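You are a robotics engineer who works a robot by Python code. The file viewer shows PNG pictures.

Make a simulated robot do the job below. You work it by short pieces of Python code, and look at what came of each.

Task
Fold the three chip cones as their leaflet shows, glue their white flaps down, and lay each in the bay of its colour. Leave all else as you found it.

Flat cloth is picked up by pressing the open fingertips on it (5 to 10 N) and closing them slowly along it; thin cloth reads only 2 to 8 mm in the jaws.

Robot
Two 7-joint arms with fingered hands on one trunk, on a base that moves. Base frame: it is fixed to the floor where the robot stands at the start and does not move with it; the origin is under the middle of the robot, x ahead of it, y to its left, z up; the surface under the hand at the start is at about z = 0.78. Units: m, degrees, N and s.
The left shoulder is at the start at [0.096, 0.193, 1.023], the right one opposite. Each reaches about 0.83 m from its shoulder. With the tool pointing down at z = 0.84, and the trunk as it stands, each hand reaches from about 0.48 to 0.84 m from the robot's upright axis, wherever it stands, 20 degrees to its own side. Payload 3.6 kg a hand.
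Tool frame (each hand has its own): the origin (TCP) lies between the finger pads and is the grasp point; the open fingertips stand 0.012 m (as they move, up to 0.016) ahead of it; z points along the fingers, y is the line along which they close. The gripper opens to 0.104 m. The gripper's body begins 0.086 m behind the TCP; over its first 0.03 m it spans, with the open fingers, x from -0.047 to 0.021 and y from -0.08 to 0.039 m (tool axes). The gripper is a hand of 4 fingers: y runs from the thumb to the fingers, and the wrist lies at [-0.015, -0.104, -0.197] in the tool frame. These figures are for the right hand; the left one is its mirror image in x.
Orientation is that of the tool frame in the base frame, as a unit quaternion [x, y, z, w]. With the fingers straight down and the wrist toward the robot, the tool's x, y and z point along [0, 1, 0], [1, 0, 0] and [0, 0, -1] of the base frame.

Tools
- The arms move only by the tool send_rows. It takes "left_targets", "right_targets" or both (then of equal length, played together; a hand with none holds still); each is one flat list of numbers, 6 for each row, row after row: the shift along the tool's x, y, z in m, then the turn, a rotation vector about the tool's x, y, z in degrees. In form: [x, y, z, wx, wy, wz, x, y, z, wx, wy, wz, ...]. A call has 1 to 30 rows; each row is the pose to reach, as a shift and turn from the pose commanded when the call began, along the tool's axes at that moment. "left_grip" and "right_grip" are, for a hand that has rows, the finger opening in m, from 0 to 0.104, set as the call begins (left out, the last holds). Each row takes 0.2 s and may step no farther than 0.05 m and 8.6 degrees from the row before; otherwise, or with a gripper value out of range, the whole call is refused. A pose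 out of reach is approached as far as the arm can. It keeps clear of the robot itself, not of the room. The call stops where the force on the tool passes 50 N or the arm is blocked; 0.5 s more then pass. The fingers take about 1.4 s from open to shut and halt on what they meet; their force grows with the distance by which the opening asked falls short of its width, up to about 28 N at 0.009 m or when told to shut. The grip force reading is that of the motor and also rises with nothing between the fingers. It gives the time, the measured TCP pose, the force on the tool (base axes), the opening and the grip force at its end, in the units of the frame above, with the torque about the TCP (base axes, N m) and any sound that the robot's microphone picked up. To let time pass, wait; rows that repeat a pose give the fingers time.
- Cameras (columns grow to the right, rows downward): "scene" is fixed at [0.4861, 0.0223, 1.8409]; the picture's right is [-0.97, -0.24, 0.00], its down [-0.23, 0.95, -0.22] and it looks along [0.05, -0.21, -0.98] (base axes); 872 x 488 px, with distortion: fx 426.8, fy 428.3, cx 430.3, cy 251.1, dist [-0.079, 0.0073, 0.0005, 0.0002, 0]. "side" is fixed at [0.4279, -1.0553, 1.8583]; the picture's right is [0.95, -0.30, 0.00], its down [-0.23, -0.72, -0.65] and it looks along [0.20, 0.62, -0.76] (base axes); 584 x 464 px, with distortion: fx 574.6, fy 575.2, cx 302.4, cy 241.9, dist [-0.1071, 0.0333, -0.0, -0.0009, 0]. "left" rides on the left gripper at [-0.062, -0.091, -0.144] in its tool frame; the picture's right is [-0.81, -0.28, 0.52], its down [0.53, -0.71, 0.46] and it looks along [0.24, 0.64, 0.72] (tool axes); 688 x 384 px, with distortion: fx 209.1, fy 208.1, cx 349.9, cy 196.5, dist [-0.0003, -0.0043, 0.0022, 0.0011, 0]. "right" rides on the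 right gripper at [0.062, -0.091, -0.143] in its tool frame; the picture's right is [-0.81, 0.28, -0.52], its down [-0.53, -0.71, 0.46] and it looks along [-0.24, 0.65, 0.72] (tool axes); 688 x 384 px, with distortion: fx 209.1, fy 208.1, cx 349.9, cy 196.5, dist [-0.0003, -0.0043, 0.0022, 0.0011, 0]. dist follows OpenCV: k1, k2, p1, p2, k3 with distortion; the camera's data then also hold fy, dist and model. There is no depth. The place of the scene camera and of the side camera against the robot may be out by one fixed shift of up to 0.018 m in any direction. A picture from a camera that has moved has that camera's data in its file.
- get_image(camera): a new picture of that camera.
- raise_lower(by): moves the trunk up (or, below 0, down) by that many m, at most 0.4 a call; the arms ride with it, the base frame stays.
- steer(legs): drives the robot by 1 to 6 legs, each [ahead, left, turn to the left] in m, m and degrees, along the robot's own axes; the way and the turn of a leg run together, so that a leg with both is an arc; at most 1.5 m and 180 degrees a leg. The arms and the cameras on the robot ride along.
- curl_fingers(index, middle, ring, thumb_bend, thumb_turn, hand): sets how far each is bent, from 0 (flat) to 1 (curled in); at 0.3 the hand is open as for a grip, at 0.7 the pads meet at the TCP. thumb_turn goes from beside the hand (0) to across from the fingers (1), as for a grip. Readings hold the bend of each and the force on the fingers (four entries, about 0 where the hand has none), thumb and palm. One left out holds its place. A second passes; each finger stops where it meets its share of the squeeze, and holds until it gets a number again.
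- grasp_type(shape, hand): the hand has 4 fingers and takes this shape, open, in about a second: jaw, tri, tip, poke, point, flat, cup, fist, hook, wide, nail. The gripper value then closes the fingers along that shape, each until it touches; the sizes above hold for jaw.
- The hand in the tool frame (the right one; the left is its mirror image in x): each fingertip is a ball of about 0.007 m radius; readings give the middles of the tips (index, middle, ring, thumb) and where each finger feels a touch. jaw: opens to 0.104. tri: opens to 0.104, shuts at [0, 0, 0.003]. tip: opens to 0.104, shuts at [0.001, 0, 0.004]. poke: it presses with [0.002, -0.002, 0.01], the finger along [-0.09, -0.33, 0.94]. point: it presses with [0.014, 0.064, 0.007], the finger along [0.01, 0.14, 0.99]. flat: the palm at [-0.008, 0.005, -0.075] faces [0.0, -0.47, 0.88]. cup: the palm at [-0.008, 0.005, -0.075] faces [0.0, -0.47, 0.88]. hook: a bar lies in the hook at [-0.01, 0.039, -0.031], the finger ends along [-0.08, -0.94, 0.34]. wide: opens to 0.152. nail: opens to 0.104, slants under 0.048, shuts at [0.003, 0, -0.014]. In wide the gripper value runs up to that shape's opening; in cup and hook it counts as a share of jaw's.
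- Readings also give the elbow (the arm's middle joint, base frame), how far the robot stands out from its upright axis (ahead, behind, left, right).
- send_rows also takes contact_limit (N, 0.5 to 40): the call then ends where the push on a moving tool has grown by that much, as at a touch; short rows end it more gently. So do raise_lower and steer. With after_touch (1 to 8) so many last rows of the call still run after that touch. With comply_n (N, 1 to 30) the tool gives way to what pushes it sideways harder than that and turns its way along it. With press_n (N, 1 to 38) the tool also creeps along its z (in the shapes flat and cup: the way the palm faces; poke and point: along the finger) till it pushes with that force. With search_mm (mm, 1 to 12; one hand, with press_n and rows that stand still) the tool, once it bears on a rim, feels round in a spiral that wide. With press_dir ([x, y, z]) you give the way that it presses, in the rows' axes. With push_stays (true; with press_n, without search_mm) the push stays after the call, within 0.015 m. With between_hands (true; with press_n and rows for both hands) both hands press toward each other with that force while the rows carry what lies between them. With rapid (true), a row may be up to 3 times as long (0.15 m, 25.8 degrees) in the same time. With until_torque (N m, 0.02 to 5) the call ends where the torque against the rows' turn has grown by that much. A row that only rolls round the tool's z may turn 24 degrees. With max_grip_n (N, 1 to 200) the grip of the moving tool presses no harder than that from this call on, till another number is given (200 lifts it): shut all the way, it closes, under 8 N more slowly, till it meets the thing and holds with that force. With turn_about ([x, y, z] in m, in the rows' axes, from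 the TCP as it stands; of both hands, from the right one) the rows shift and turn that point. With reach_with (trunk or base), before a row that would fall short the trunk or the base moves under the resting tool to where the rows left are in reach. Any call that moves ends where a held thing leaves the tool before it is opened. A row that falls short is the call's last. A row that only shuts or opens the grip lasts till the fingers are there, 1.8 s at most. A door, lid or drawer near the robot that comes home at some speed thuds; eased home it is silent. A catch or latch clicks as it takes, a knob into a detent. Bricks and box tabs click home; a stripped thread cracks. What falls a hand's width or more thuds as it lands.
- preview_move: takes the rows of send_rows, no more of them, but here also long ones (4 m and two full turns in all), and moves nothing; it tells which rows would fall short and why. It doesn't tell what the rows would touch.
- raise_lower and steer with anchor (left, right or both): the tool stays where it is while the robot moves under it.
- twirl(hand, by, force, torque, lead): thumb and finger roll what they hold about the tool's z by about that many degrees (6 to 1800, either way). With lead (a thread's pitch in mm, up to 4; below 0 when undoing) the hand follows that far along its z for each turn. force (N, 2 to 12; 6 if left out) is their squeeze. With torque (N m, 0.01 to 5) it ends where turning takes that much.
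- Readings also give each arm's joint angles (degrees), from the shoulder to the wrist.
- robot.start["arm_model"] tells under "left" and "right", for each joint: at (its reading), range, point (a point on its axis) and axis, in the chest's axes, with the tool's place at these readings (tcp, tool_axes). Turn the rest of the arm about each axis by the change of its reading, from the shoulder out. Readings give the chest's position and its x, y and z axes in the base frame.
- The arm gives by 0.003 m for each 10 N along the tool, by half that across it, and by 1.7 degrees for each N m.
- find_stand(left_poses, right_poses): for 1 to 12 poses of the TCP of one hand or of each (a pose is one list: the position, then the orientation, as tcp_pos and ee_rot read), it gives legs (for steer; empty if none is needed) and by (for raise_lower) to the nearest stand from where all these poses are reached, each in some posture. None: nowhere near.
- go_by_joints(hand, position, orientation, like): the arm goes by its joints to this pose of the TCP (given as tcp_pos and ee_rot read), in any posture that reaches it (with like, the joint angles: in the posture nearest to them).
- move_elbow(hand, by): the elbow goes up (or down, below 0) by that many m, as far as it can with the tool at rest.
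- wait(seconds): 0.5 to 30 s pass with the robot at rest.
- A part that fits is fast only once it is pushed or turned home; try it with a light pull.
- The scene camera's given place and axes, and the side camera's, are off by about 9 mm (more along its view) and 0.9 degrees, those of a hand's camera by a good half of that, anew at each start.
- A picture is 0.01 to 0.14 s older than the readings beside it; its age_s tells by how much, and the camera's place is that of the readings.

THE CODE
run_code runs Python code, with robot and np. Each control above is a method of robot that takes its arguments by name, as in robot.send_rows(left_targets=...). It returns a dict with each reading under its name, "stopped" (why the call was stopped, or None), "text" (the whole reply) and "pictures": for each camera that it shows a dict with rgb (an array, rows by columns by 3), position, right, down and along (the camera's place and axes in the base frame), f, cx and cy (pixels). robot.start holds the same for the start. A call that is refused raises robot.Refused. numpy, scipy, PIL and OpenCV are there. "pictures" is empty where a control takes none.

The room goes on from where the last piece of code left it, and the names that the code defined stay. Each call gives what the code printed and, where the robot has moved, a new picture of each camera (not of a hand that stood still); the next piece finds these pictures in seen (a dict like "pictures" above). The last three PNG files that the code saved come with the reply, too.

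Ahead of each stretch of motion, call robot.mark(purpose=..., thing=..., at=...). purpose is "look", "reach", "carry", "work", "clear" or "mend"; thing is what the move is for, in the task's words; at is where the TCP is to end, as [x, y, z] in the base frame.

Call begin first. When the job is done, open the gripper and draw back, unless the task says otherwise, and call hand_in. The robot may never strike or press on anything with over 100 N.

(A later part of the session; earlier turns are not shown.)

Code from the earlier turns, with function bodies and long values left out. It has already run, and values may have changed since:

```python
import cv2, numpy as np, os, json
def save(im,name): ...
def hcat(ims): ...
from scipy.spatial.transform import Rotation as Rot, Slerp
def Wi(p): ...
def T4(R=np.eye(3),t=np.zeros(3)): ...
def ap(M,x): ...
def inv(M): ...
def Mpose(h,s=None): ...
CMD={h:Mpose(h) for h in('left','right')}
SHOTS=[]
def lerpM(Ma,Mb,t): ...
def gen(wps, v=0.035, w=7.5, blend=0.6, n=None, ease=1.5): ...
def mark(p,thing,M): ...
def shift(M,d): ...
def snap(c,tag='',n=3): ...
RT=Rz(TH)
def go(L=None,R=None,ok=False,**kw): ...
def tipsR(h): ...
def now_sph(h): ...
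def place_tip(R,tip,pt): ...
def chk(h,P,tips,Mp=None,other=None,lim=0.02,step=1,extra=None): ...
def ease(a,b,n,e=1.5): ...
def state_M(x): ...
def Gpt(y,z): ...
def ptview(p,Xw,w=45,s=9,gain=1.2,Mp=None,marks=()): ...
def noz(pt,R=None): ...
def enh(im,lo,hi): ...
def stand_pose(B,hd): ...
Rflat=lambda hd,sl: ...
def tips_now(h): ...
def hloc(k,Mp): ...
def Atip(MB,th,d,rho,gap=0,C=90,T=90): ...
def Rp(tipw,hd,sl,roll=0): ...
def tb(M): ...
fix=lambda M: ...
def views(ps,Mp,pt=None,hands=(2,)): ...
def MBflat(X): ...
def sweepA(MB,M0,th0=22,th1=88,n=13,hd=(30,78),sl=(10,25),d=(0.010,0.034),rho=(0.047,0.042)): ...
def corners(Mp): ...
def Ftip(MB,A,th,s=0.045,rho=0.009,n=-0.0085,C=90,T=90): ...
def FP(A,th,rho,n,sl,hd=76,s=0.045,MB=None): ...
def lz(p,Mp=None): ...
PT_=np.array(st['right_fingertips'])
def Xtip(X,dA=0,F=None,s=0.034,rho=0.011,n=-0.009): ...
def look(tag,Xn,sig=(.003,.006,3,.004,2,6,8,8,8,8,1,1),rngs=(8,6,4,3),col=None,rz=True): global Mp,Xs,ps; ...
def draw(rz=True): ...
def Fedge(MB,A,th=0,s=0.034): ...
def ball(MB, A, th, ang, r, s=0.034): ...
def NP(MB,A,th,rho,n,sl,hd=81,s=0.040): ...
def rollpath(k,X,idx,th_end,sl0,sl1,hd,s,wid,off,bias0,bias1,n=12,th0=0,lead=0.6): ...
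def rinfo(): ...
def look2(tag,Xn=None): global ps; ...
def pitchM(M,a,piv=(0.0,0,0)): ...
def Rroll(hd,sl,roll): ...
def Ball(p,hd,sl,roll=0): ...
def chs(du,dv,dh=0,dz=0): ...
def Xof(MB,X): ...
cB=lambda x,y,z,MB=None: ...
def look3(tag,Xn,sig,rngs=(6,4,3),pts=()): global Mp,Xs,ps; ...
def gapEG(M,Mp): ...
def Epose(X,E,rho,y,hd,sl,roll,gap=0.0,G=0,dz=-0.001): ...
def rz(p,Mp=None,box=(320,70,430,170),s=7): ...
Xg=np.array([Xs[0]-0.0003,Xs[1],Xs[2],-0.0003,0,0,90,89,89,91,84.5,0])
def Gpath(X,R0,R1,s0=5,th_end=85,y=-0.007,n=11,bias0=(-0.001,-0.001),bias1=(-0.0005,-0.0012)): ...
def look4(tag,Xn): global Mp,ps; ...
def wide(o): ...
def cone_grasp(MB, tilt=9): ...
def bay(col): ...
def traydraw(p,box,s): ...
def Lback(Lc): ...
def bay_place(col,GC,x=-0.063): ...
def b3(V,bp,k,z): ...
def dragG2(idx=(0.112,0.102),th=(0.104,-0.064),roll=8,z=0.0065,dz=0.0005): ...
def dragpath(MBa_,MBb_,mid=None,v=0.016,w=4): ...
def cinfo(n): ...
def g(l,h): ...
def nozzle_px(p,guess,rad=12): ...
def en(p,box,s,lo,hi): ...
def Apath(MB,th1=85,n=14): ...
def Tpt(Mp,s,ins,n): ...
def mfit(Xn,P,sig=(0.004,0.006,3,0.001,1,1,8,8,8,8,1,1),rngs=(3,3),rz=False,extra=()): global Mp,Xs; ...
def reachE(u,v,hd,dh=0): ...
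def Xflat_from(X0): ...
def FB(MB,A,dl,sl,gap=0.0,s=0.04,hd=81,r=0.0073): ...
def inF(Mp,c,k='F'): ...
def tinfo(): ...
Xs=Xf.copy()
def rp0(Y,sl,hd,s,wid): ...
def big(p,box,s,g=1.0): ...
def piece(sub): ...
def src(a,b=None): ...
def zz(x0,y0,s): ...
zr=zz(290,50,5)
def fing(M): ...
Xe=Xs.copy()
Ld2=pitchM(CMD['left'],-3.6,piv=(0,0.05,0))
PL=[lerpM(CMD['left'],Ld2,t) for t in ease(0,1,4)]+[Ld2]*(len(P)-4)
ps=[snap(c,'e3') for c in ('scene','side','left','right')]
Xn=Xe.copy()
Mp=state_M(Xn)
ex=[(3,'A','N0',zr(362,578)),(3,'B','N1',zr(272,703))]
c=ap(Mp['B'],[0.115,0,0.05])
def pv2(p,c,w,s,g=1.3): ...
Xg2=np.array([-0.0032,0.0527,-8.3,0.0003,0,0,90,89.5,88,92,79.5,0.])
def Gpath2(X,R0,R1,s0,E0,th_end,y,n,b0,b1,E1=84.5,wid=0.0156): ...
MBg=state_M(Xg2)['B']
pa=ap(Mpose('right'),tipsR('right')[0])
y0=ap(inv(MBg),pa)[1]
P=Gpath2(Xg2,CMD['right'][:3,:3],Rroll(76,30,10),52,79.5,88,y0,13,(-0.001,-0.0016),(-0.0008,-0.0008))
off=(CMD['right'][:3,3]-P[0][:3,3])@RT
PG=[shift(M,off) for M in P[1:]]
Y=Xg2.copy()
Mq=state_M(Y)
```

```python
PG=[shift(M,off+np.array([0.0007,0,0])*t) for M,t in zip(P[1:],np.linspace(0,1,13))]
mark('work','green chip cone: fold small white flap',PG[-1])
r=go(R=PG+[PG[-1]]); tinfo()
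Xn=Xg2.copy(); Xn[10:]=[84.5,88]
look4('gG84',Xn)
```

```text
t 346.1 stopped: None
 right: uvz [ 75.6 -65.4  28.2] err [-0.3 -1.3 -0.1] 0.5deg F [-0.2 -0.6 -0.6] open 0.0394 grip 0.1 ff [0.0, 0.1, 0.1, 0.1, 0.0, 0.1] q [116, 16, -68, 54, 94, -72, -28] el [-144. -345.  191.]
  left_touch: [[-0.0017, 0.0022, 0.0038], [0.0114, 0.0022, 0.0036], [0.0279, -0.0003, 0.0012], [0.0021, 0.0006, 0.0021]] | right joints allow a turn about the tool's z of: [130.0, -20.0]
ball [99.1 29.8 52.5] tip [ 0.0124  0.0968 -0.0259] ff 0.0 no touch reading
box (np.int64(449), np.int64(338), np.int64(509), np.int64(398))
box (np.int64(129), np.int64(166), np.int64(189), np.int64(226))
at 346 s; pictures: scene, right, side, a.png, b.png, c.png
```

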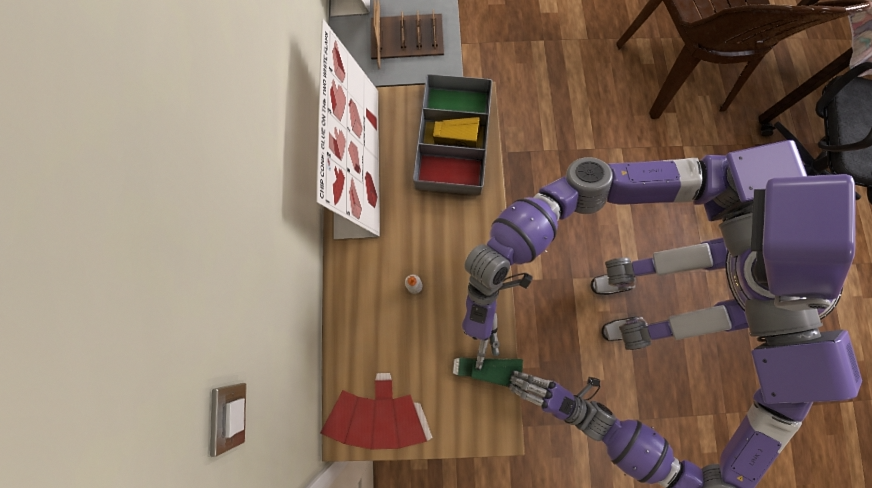

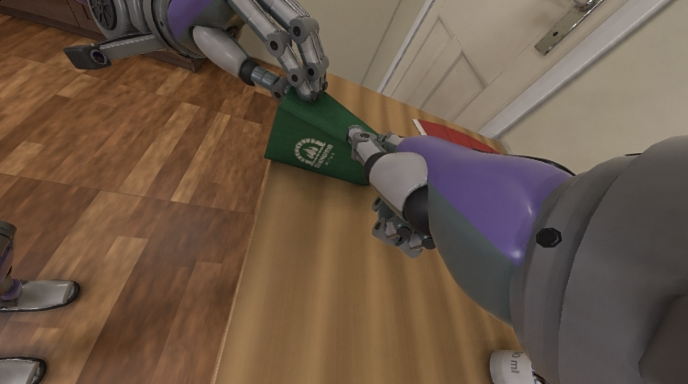

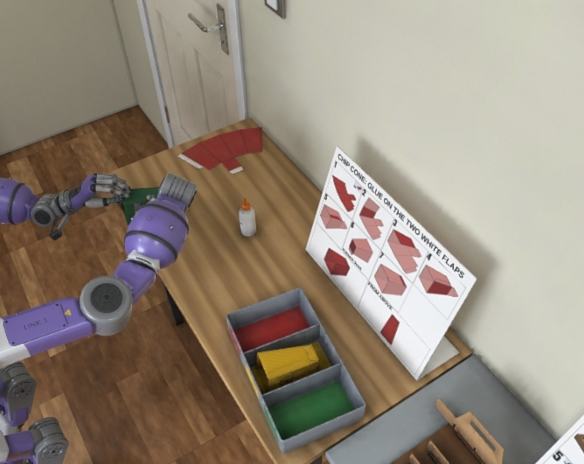

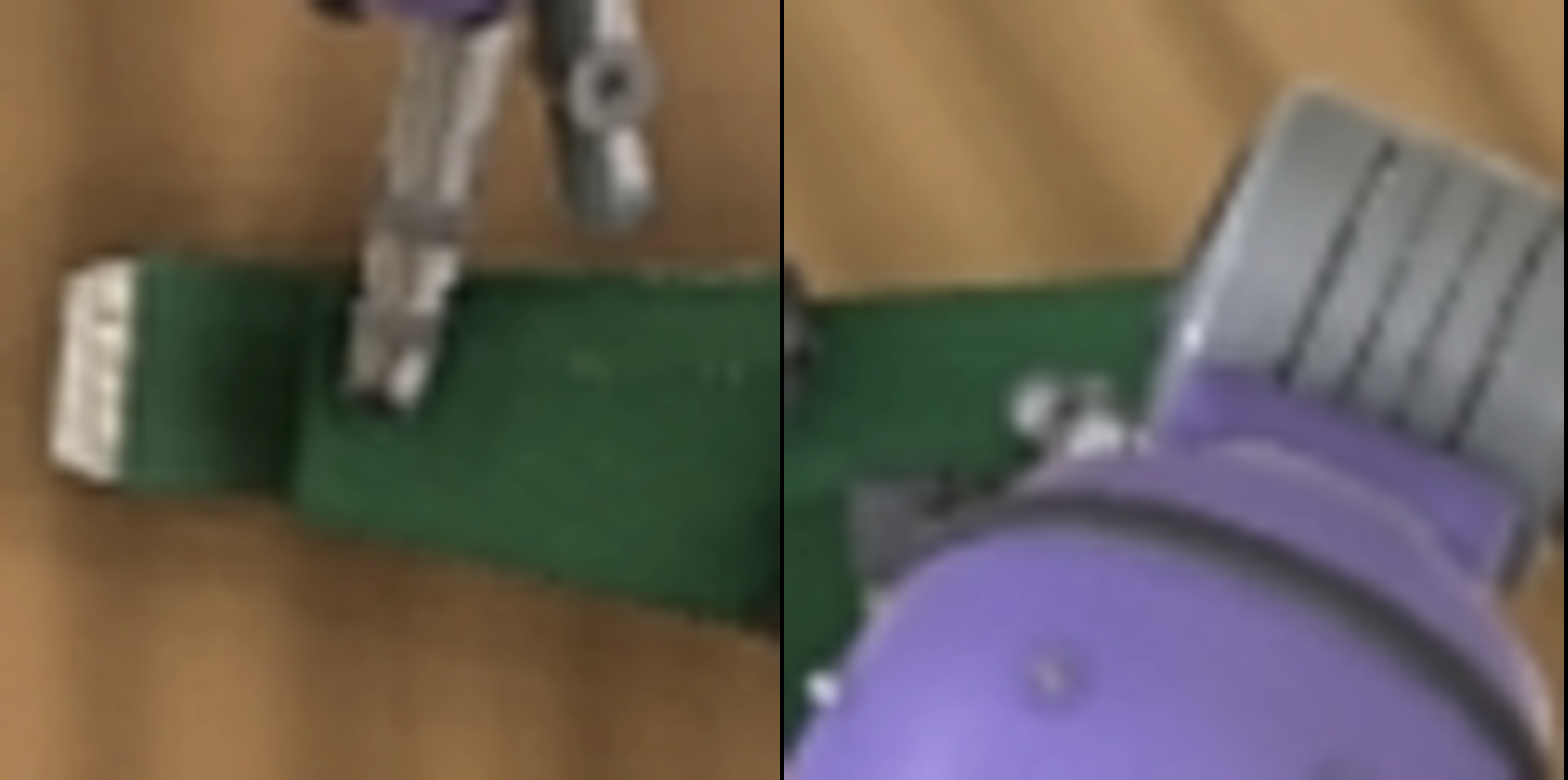

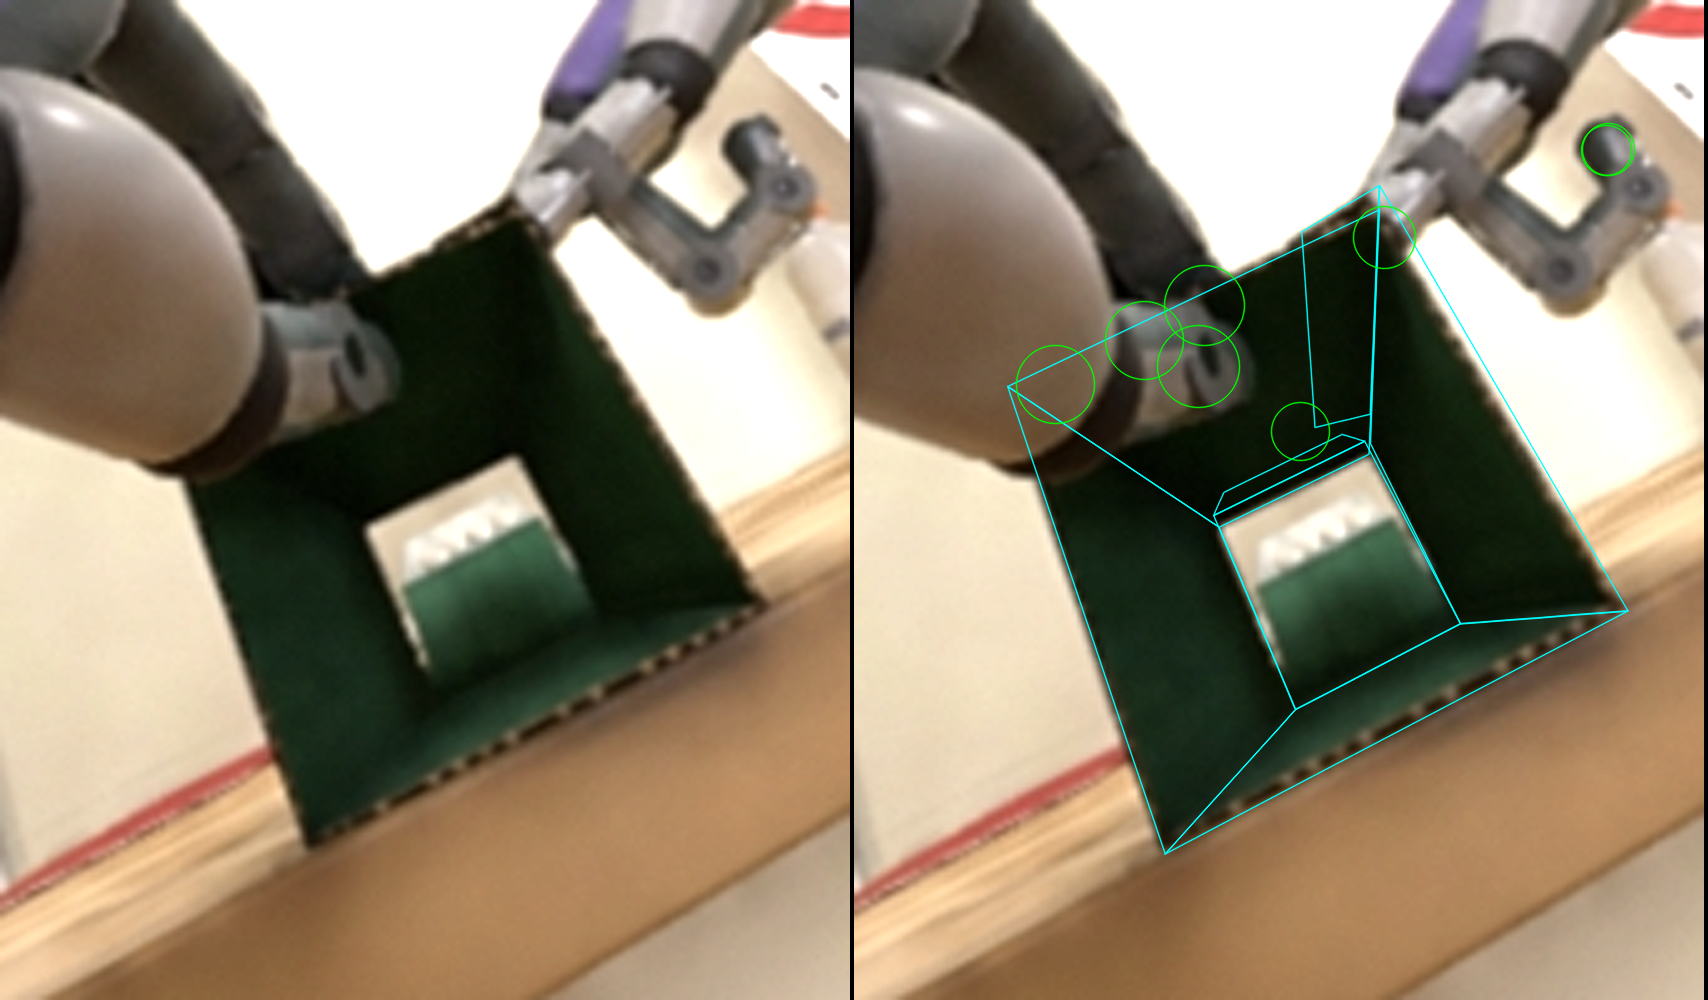

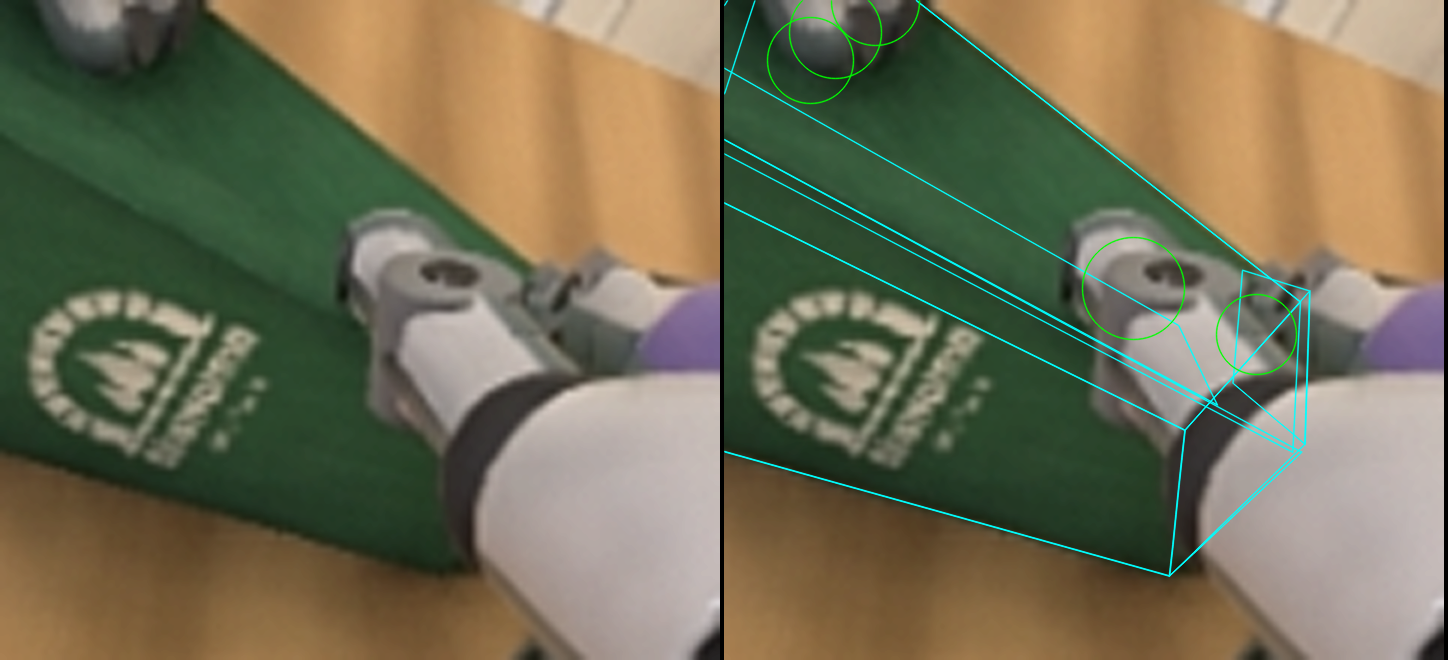

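```python
Xn=Xs.copy(); Xn[10]=42
mfit(Xn,dict(M1=(767,603),M2=(311,847),M4=(517,212),N3=(365,527),N4=(518,455),E1=(540,517),E2=(404,587),G2=(403,545),G1=(512,493)),sig=(.003,.003,2,.001,1,1,2,2,2,1,8,5),rz=False,rngs=(3,2))
Xe=Xs.copy(); Xe[3:6]=[0.0003,0,0]; Xe[11]=0; Er=Xs[10]; MBe=state_M(Xe)['B']
EK2=[(Er,0.056,-0.026,65,28,6,0.003),(Er,0.0575,-0.011,65,26,9,0.0015),(Er+8,0.0585,-0.007,66,25,12,0),(60,0.059,-0.006,68,24,14,0),(72,0.0595,-0.006,70,23,15,0),(86,0.060,-0.006,72,22,15,0)]
wp=[CMD['right'],Ball(cB(0.112,-0.026,0.062,MBe),74,30,9),Ball(cB(0.135,-0.040,0.050,MBe),70,29,7),Ball(cB(0.160,-0.040,0.030,MBe),66,28,6)]
wq=[]
for k in EK2:
    M,n=Epose(Xe,*k,dz=-0.0015); wq.append(M); Y=Xe.copy(); Y[10]=k[0]; e=ap(state_M(Y)['G'],[0.1755,k[2],0]); print(round(k[0]),round(n*1e3,1),(Wi(ap(M,PT_[0]))*1e3).round(1),'edge',(Wi(e)*1e3).round(1))
Pa=gen(wp+wq[:2],v=0.014,w=3); Pb=gen(wq[1:],v=0.0068,w=3); print(len(Pa),len(Pb))
print([(Wi(ap(M,PT_[0]))*1e3).round(1).tolist() for M in Pa+Pb])
print([round(gapEG(M,state_M(np.r_[Xe[:10],Er,Xs[11]]))*1e3,1) for M in Pa])
chk('right',Pa,PT_,Mp=state_M(Xs),other=now_sph('left'));
```

```text
fit n 251 u,v,z mm [-4.2 52.7  1.1] hd,pitch,roll [-8.6  0.5 -0.2] {'C': 89.1, 'T': 91.2, 'A': 88.9, 'F': 92.0, 'E': 38.0, 'G': -0.2}
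box (np.int64(436), np.int64(310), np.int64(556), np.int64(430))
box (np.int64(84), np.int64(143), np.int64(204), np.int64(263))
B {'M1': [-8.8, 20.1, 1.3], 'M2': [1.2, 85.6, 1.0], 'N1': [105.6, 14.6, 0.3], 'N2': [111.6, 56.0, 0.1]}
T {'M3': [8.4, 85.0, 66.2], 'M4': [-2.1, 20.9, 64.8], 'N3': [116.2, 55.7, 42.6], 'N4': [109.7, 15.2, 41.6]}
A {'M0': [-1.2, 18.7, 69.6], 'N0': [110.2, 13.7, 44.4]}
F {'F0': [2.8, 32.8, 68.6], 'F1': [84.5, 29.4, 50.1]}
G {'G1': [154.4, 12.7, 37.4], 'G2': [159.0, 43.3, 37.4]}
38 -7.6 [153.1   2.7  27.2] edge [152.6   2.7  37.9]
38 -17.1 [162.3  16.5  20.7] edge [154.8  17.6  38. ]
46 -15.9 [159.2  21.   29.8] edge [149.8  22.3  44.4]
60 -12.9 [148.   23.6  43.4] edge [138.1  25.   53.4]
72 -11.2 [136.5  25.3  51.9] edge [126.5  26.7  58.6]
86 -9.4 [121.1  27.5  58. ] edge [112.   28.8  61.4]
10 10
[[99.6, 26.6, 52.8], [102.3, 15.1, 58.1], [109.0, 5.2, 57.5], [119.0, -2.7, 51.6], [129.6, -7.5, 44.1], [140.6, -9.5, 35.3], [149.3, -6.5, 28.9], [154.4, 4.4, 26.2], [160.3, 13.5, 22.1], [162.3, 16.5, 20.7], [161.7, 17.3, 22.4], [159.8, 19.8, 27.5], [156.8, 21.5, 32.6], [152.7, 22.5, 37.6], [148.3, 23.4, 42.5], [143.1, 24.3, 47.1], [137.0, 25.2, 51.0], [130.4, 26.2, 54.3], [123.5, 27.2, 57.1], [121.1, 27.5, 58.0]]
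[np.float64(38.2), np.float64(39.8), np.float64(35.2), np.float64(25.7), np.float64(17.0), np.float64(10.5), np.float64(8.5), np.float64(3.8), np.float64(2.0), np.float64(2.3)]
right 10 rows margin 35 maxstep 5 (array([116.,  16., -68.,  54.,  94., -72., -28.]), array([112.,  12., -63.,  42.,  88., -64., -30.]))
    T:1(idx7@0) A:4(idx7@1) F:5(idx7@0) E:6(idx7@7) G:2(idx6@8) table:14(idx7@9)
at 346 s; pictures: a.png, b.png
```

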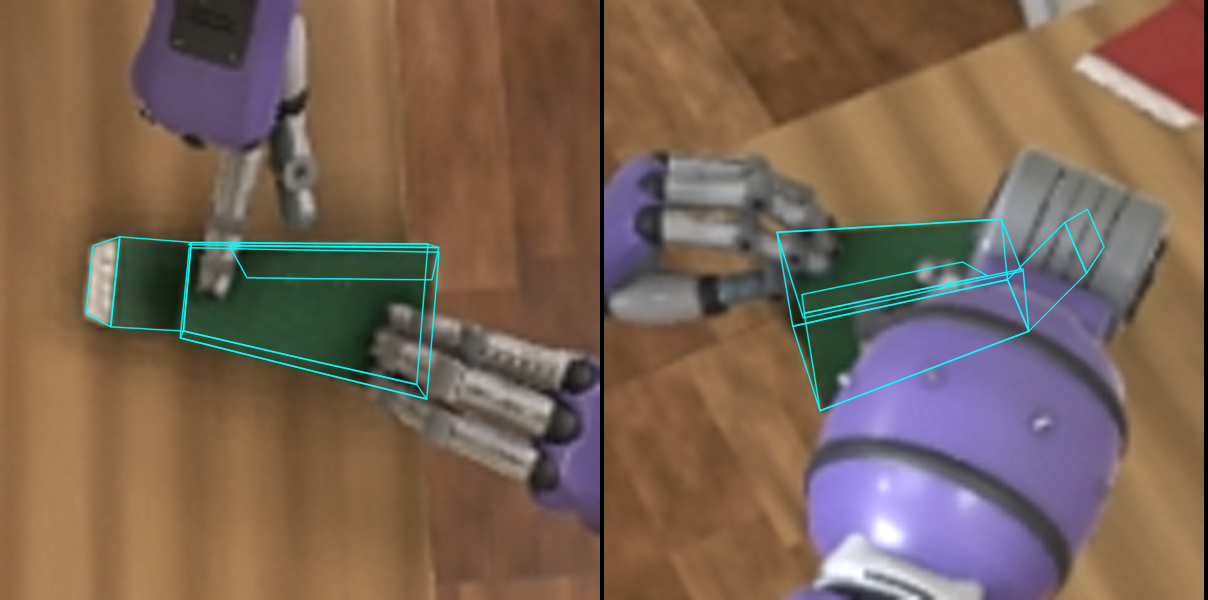

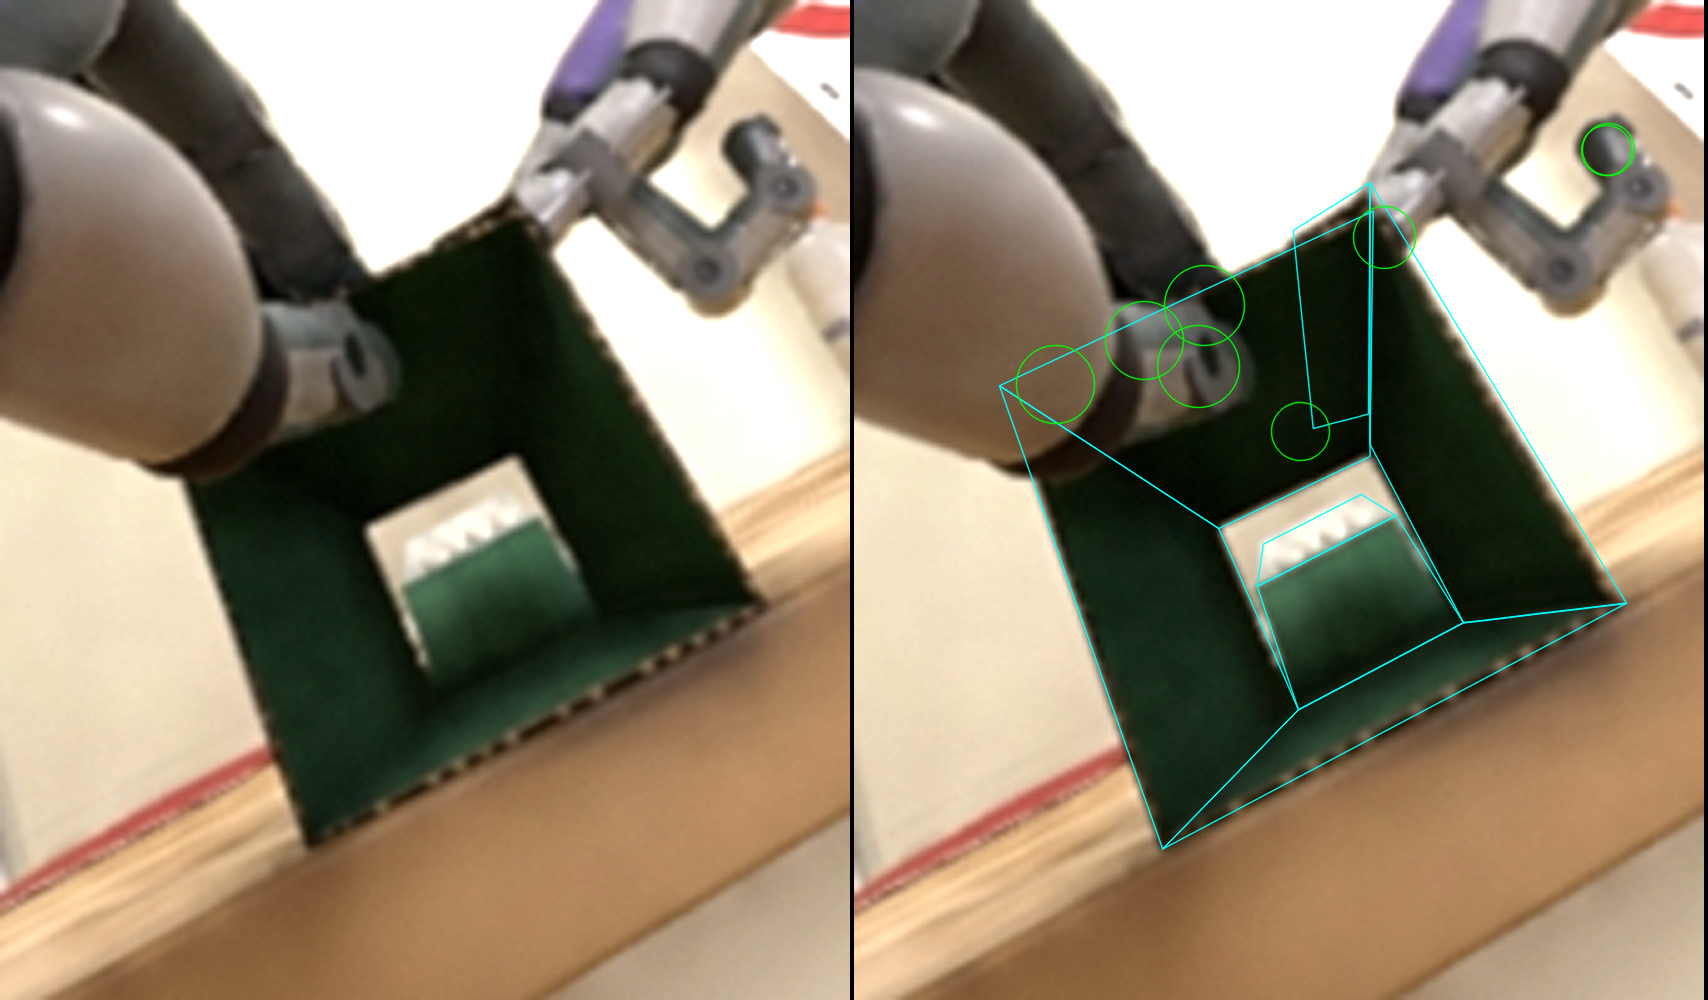

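```python
wp=[CMD['right'],Ball(cB(0.109,-0.022,0.064,MBe),74,30,9),Ball(cB(0.135,-0.042,0.050,MBe),70,29,7),Ball(cB(0.162,-0.040,0.024,MBe),66,28,6),shift(wq[1],[-0.001,-0.012,-0.001]),shift(wq[1],[0,0,-0.0005])]
Pa=gen(wp,v=0.014,w=3); Pb=gen([Pa[-1]]+wq[2:],v=0.0066,w=3,ease=1.2); print(len(Pa),len(Pb))
print([round(float(gapEG(M,state_M(np.r_[Xe[:10],Er,0])))*1e3,1) for M in Pa])
mark('mend','green chip cone: fold bottom up',Pb[-1])
r=go(R=Pa+Pb); tinfo()
ps=[snap(c,'e4') for c in ('scene','side','left','right')]
Xn=Xe.copy(); Xn[10]=84.5; Mp=state_M(Xn); c=ap(Mp['B'],[0.115,0,0.05])
save(np.vstack([pv2(ps[0],c,20,20),pv2(ps[1],c,20,20)]),'a.png'); save(hcat([lz(ps[2]),lz(ps[2],Mp)]),'b.png')
print((ap(inv(Mp['G']),ap(Mpose('right'),tipsR('right')[0]))*1e3).round(1))
```

```text
11 10
[39.0, 42.4, 37.8, 29.2, 20.9, 14.2, 10.1, 12.4, 11.2, 5.0, 2.7]
t 350.7 stopped: None
 right: uvz [ 86.7 -60.5  24.5] err [-0.5 -1.   2.1] 0.7deg F [ 0.5 -0.1 -0.3] open 0.0395 grip 0.1 ff [0.3, 0.0, 0.1, 0.0, 0.1, 0.0] q [112, 18, -64, 54, 97, -66, -27] el [-149. -358.  173.]
  left_touch: [[-0.0024, 0.0018, 0.0033], [0.0113, 0.0024, 0.0044], [0.0272, 0.0001, 0.0008], [0.0018, 0.0001, 0.0019]] | right joints allow a turn about the tool's z of: [120.0, -20.0]
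ball [121.7  26.7  61.8] tip [ 0.0115  0.0971 -0.0257] ff 0.3 no touch reading
box (np.int64(454), np.int64(348), np.int64(494), np.int64(388))
box (np.int64(454), np.int64(348), np.int64(494), np.int64(388))
box (np.int64(143), np.int64(169), np.int64(183), np.int64(209))
box (np.int64(143), np.int64(169), np.int64(183), np.int64(209))
[176.8  -6.7  -8.2]
at 351 s; pictures: scene, right, side, a.png, b.png
```

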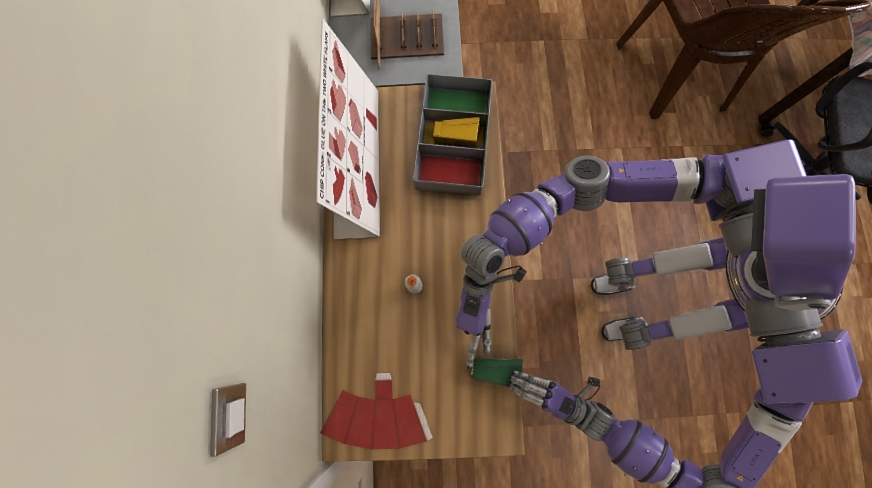

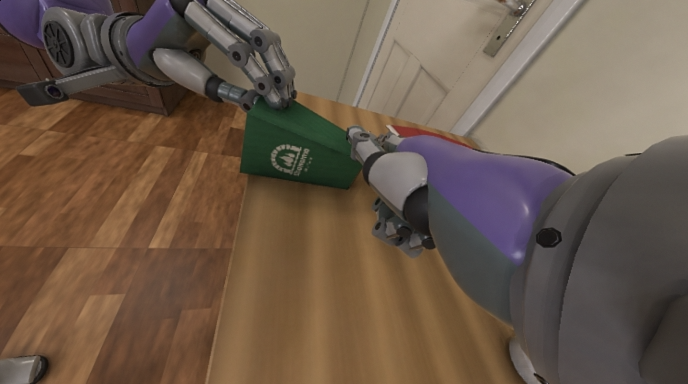

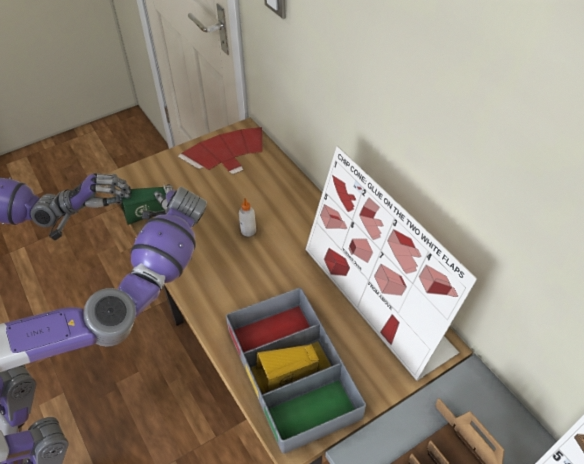

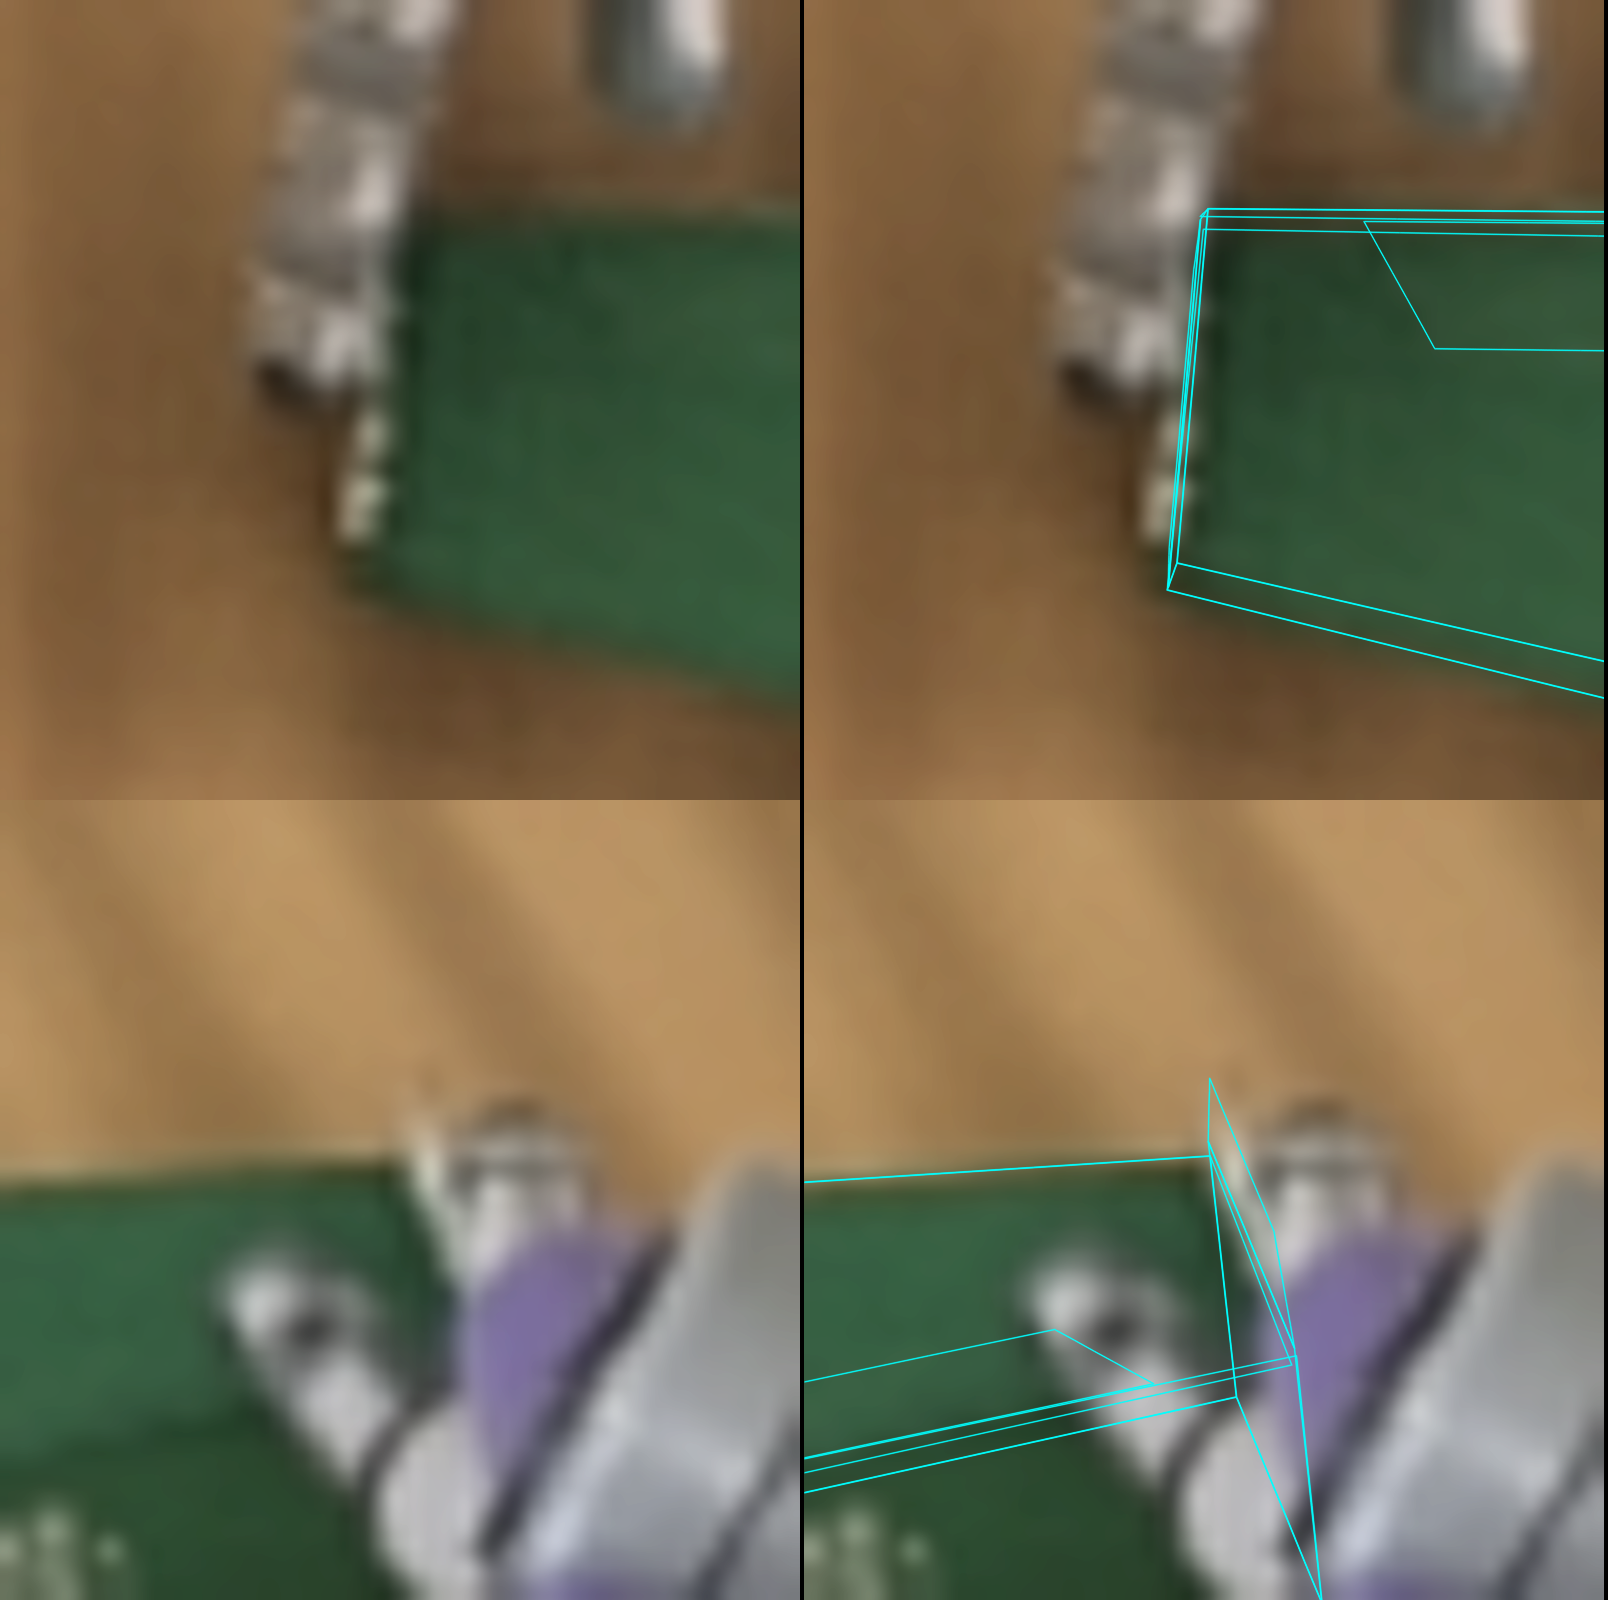

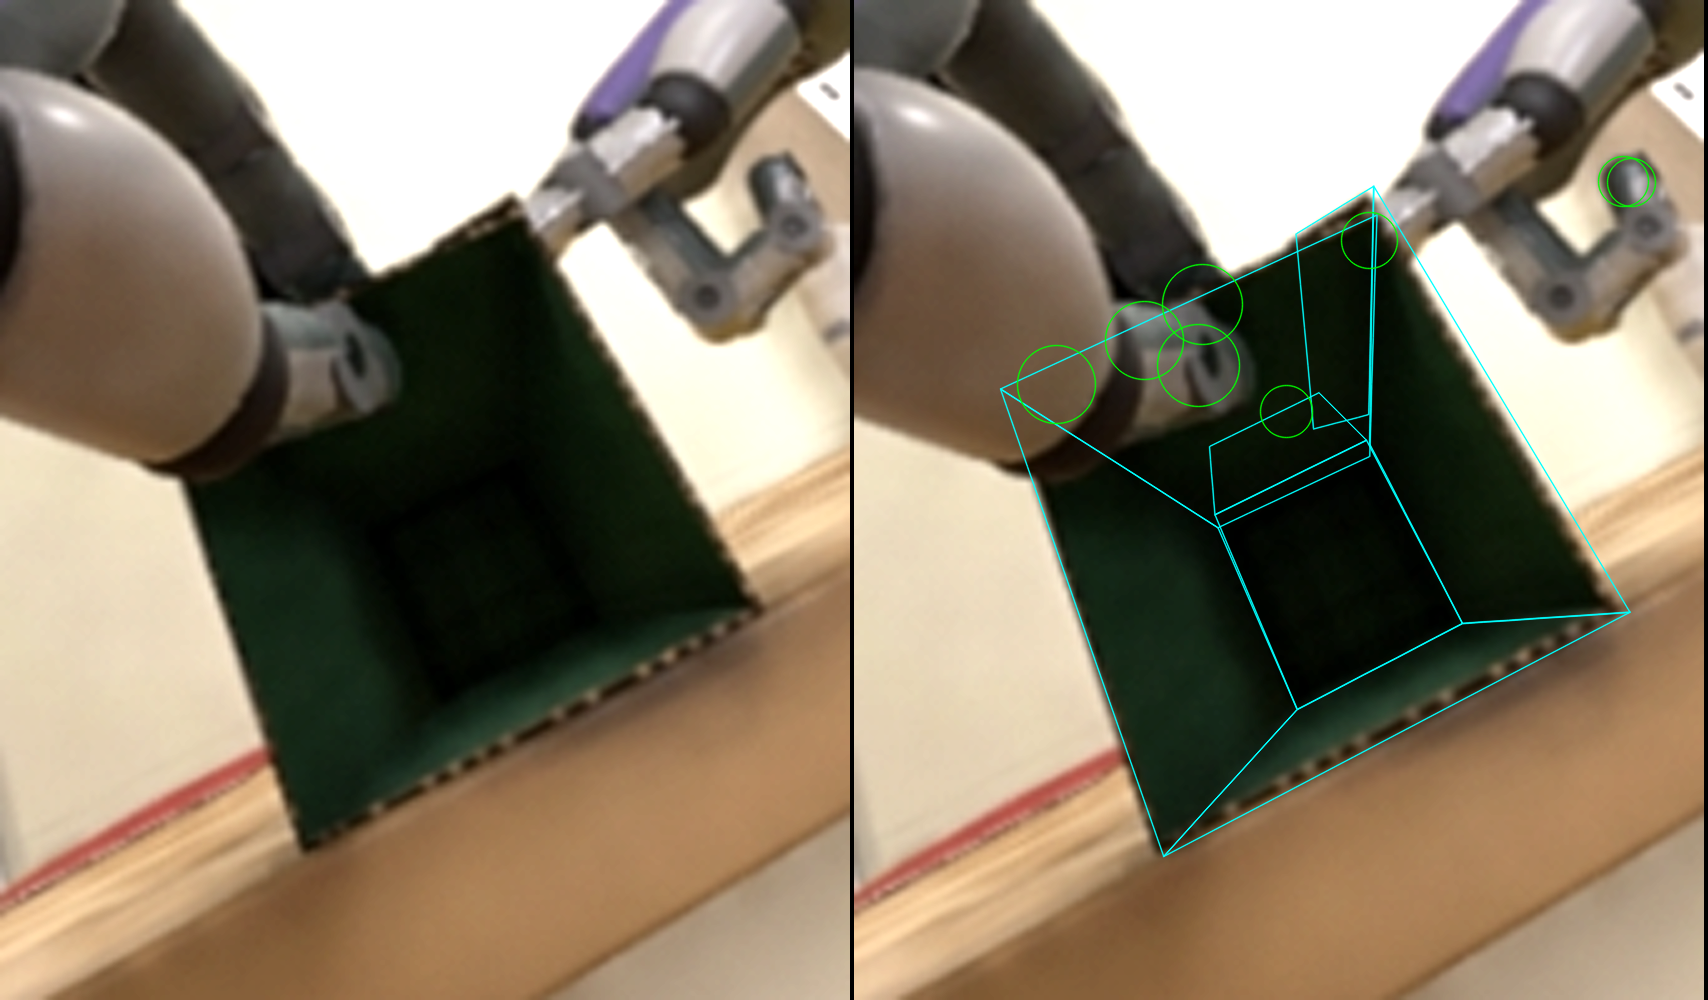

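```python
Xg3=np.array([Xe[0]+0.0005,Xe[1],Xe[2],0.0005,0,0,90,89.5,88,92,84.5,0.])
MBg=state_M(Xg3)['B']; pa=ap(Mpose('right'),tipsR('right')[0]); y0=ap(inv(MBg),pa)[1]
P=Gpath(Xg3,CMD['right'][:3,:3],Rroll(78,36,-15),s0=3,y=y0,bias0=(-0.001,-0.0018),bias1=(-0.0005,-0.0005))
p00=ap(state_M(Xg3)['G'],[0.1598+0.0156+0.0065*np.sin(np.radians(8.5)),y0,-0.0072])
off=(ap(CMD['right'],PT_[0])-p00)@RT; print('off',off*1e3); off[0]=-0.0005
PG=[shift(M,off) for M in P]
print([(Wi(ap(M,PT_[0]))*1e3).round(1).tolist() for M in [CMD['right']]+PG])
mark('work','green chip cone: fold small white flap',PG[-1])
r=go(R=PG+[PG[-1]]); tinfo()
Xn=Xg3.copy(); Xn[11]=86
look4('gG85',Xn)
```

```text
final rho 0.009717309175920008 s 27.64563747690465
off [ 0.0553  1.0137 -3.6773]
[[121.1, 27.5, 58.0], [119.6, 27.6, 57.9], [116.7, 28.0, 57.5], [114.0, 28.4, 57.2], [111.8, 28.7, 57.0], [109.8, 29.0, 56.5], [107.9, 29.3, 55.7], [106.4, 29.6, 54.7], [105.1, 29.8, 53.5], [104.1, 29.9, 52.3], [103.4, 30.0, 51.0], [103.3, 30.0, 50.5]]
t 353.6 stopped: None
 right: uvz [112.2 -70.8  45.8] err [ 0.1 -1.5  2. ] 0.8deg F [ 0.2 -0.5  1.4] open 0.0395 grip 1.4 ff [1.0, 0.1, 0.0, 0.0, 0.1, 0.1] q [120, 13, -71, 54, 85, -71, -46] el [-141. -328.  214.]
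  left_touch: [[-0.002, 0.0017, 0.0047], [0.0114, 0.0015, 0.0035], [0.0272, -0.0001, 0.0009], [0.0021, 0.0005, 0.0021]] | right_touch: [[0.014, 0.0975, -0.0232], -, -, -] | right joints allow a turn about the tool's z of: [150.0, -20.0]
ball [104.6  30.7  55.3] tip [ 0.0111  0.0981 -0.0265] ff 1.0 touch along/up/side 1.0 -3.2 2.9
box (np.int64(449), np.int64(338), np.int64(509), np.int64(398))
box (np.int64(129), np.int64(166), np.int64(189), np.int64(226))
at 354 s; pictures: scene, right, side, a.png, b.png, c.png
```

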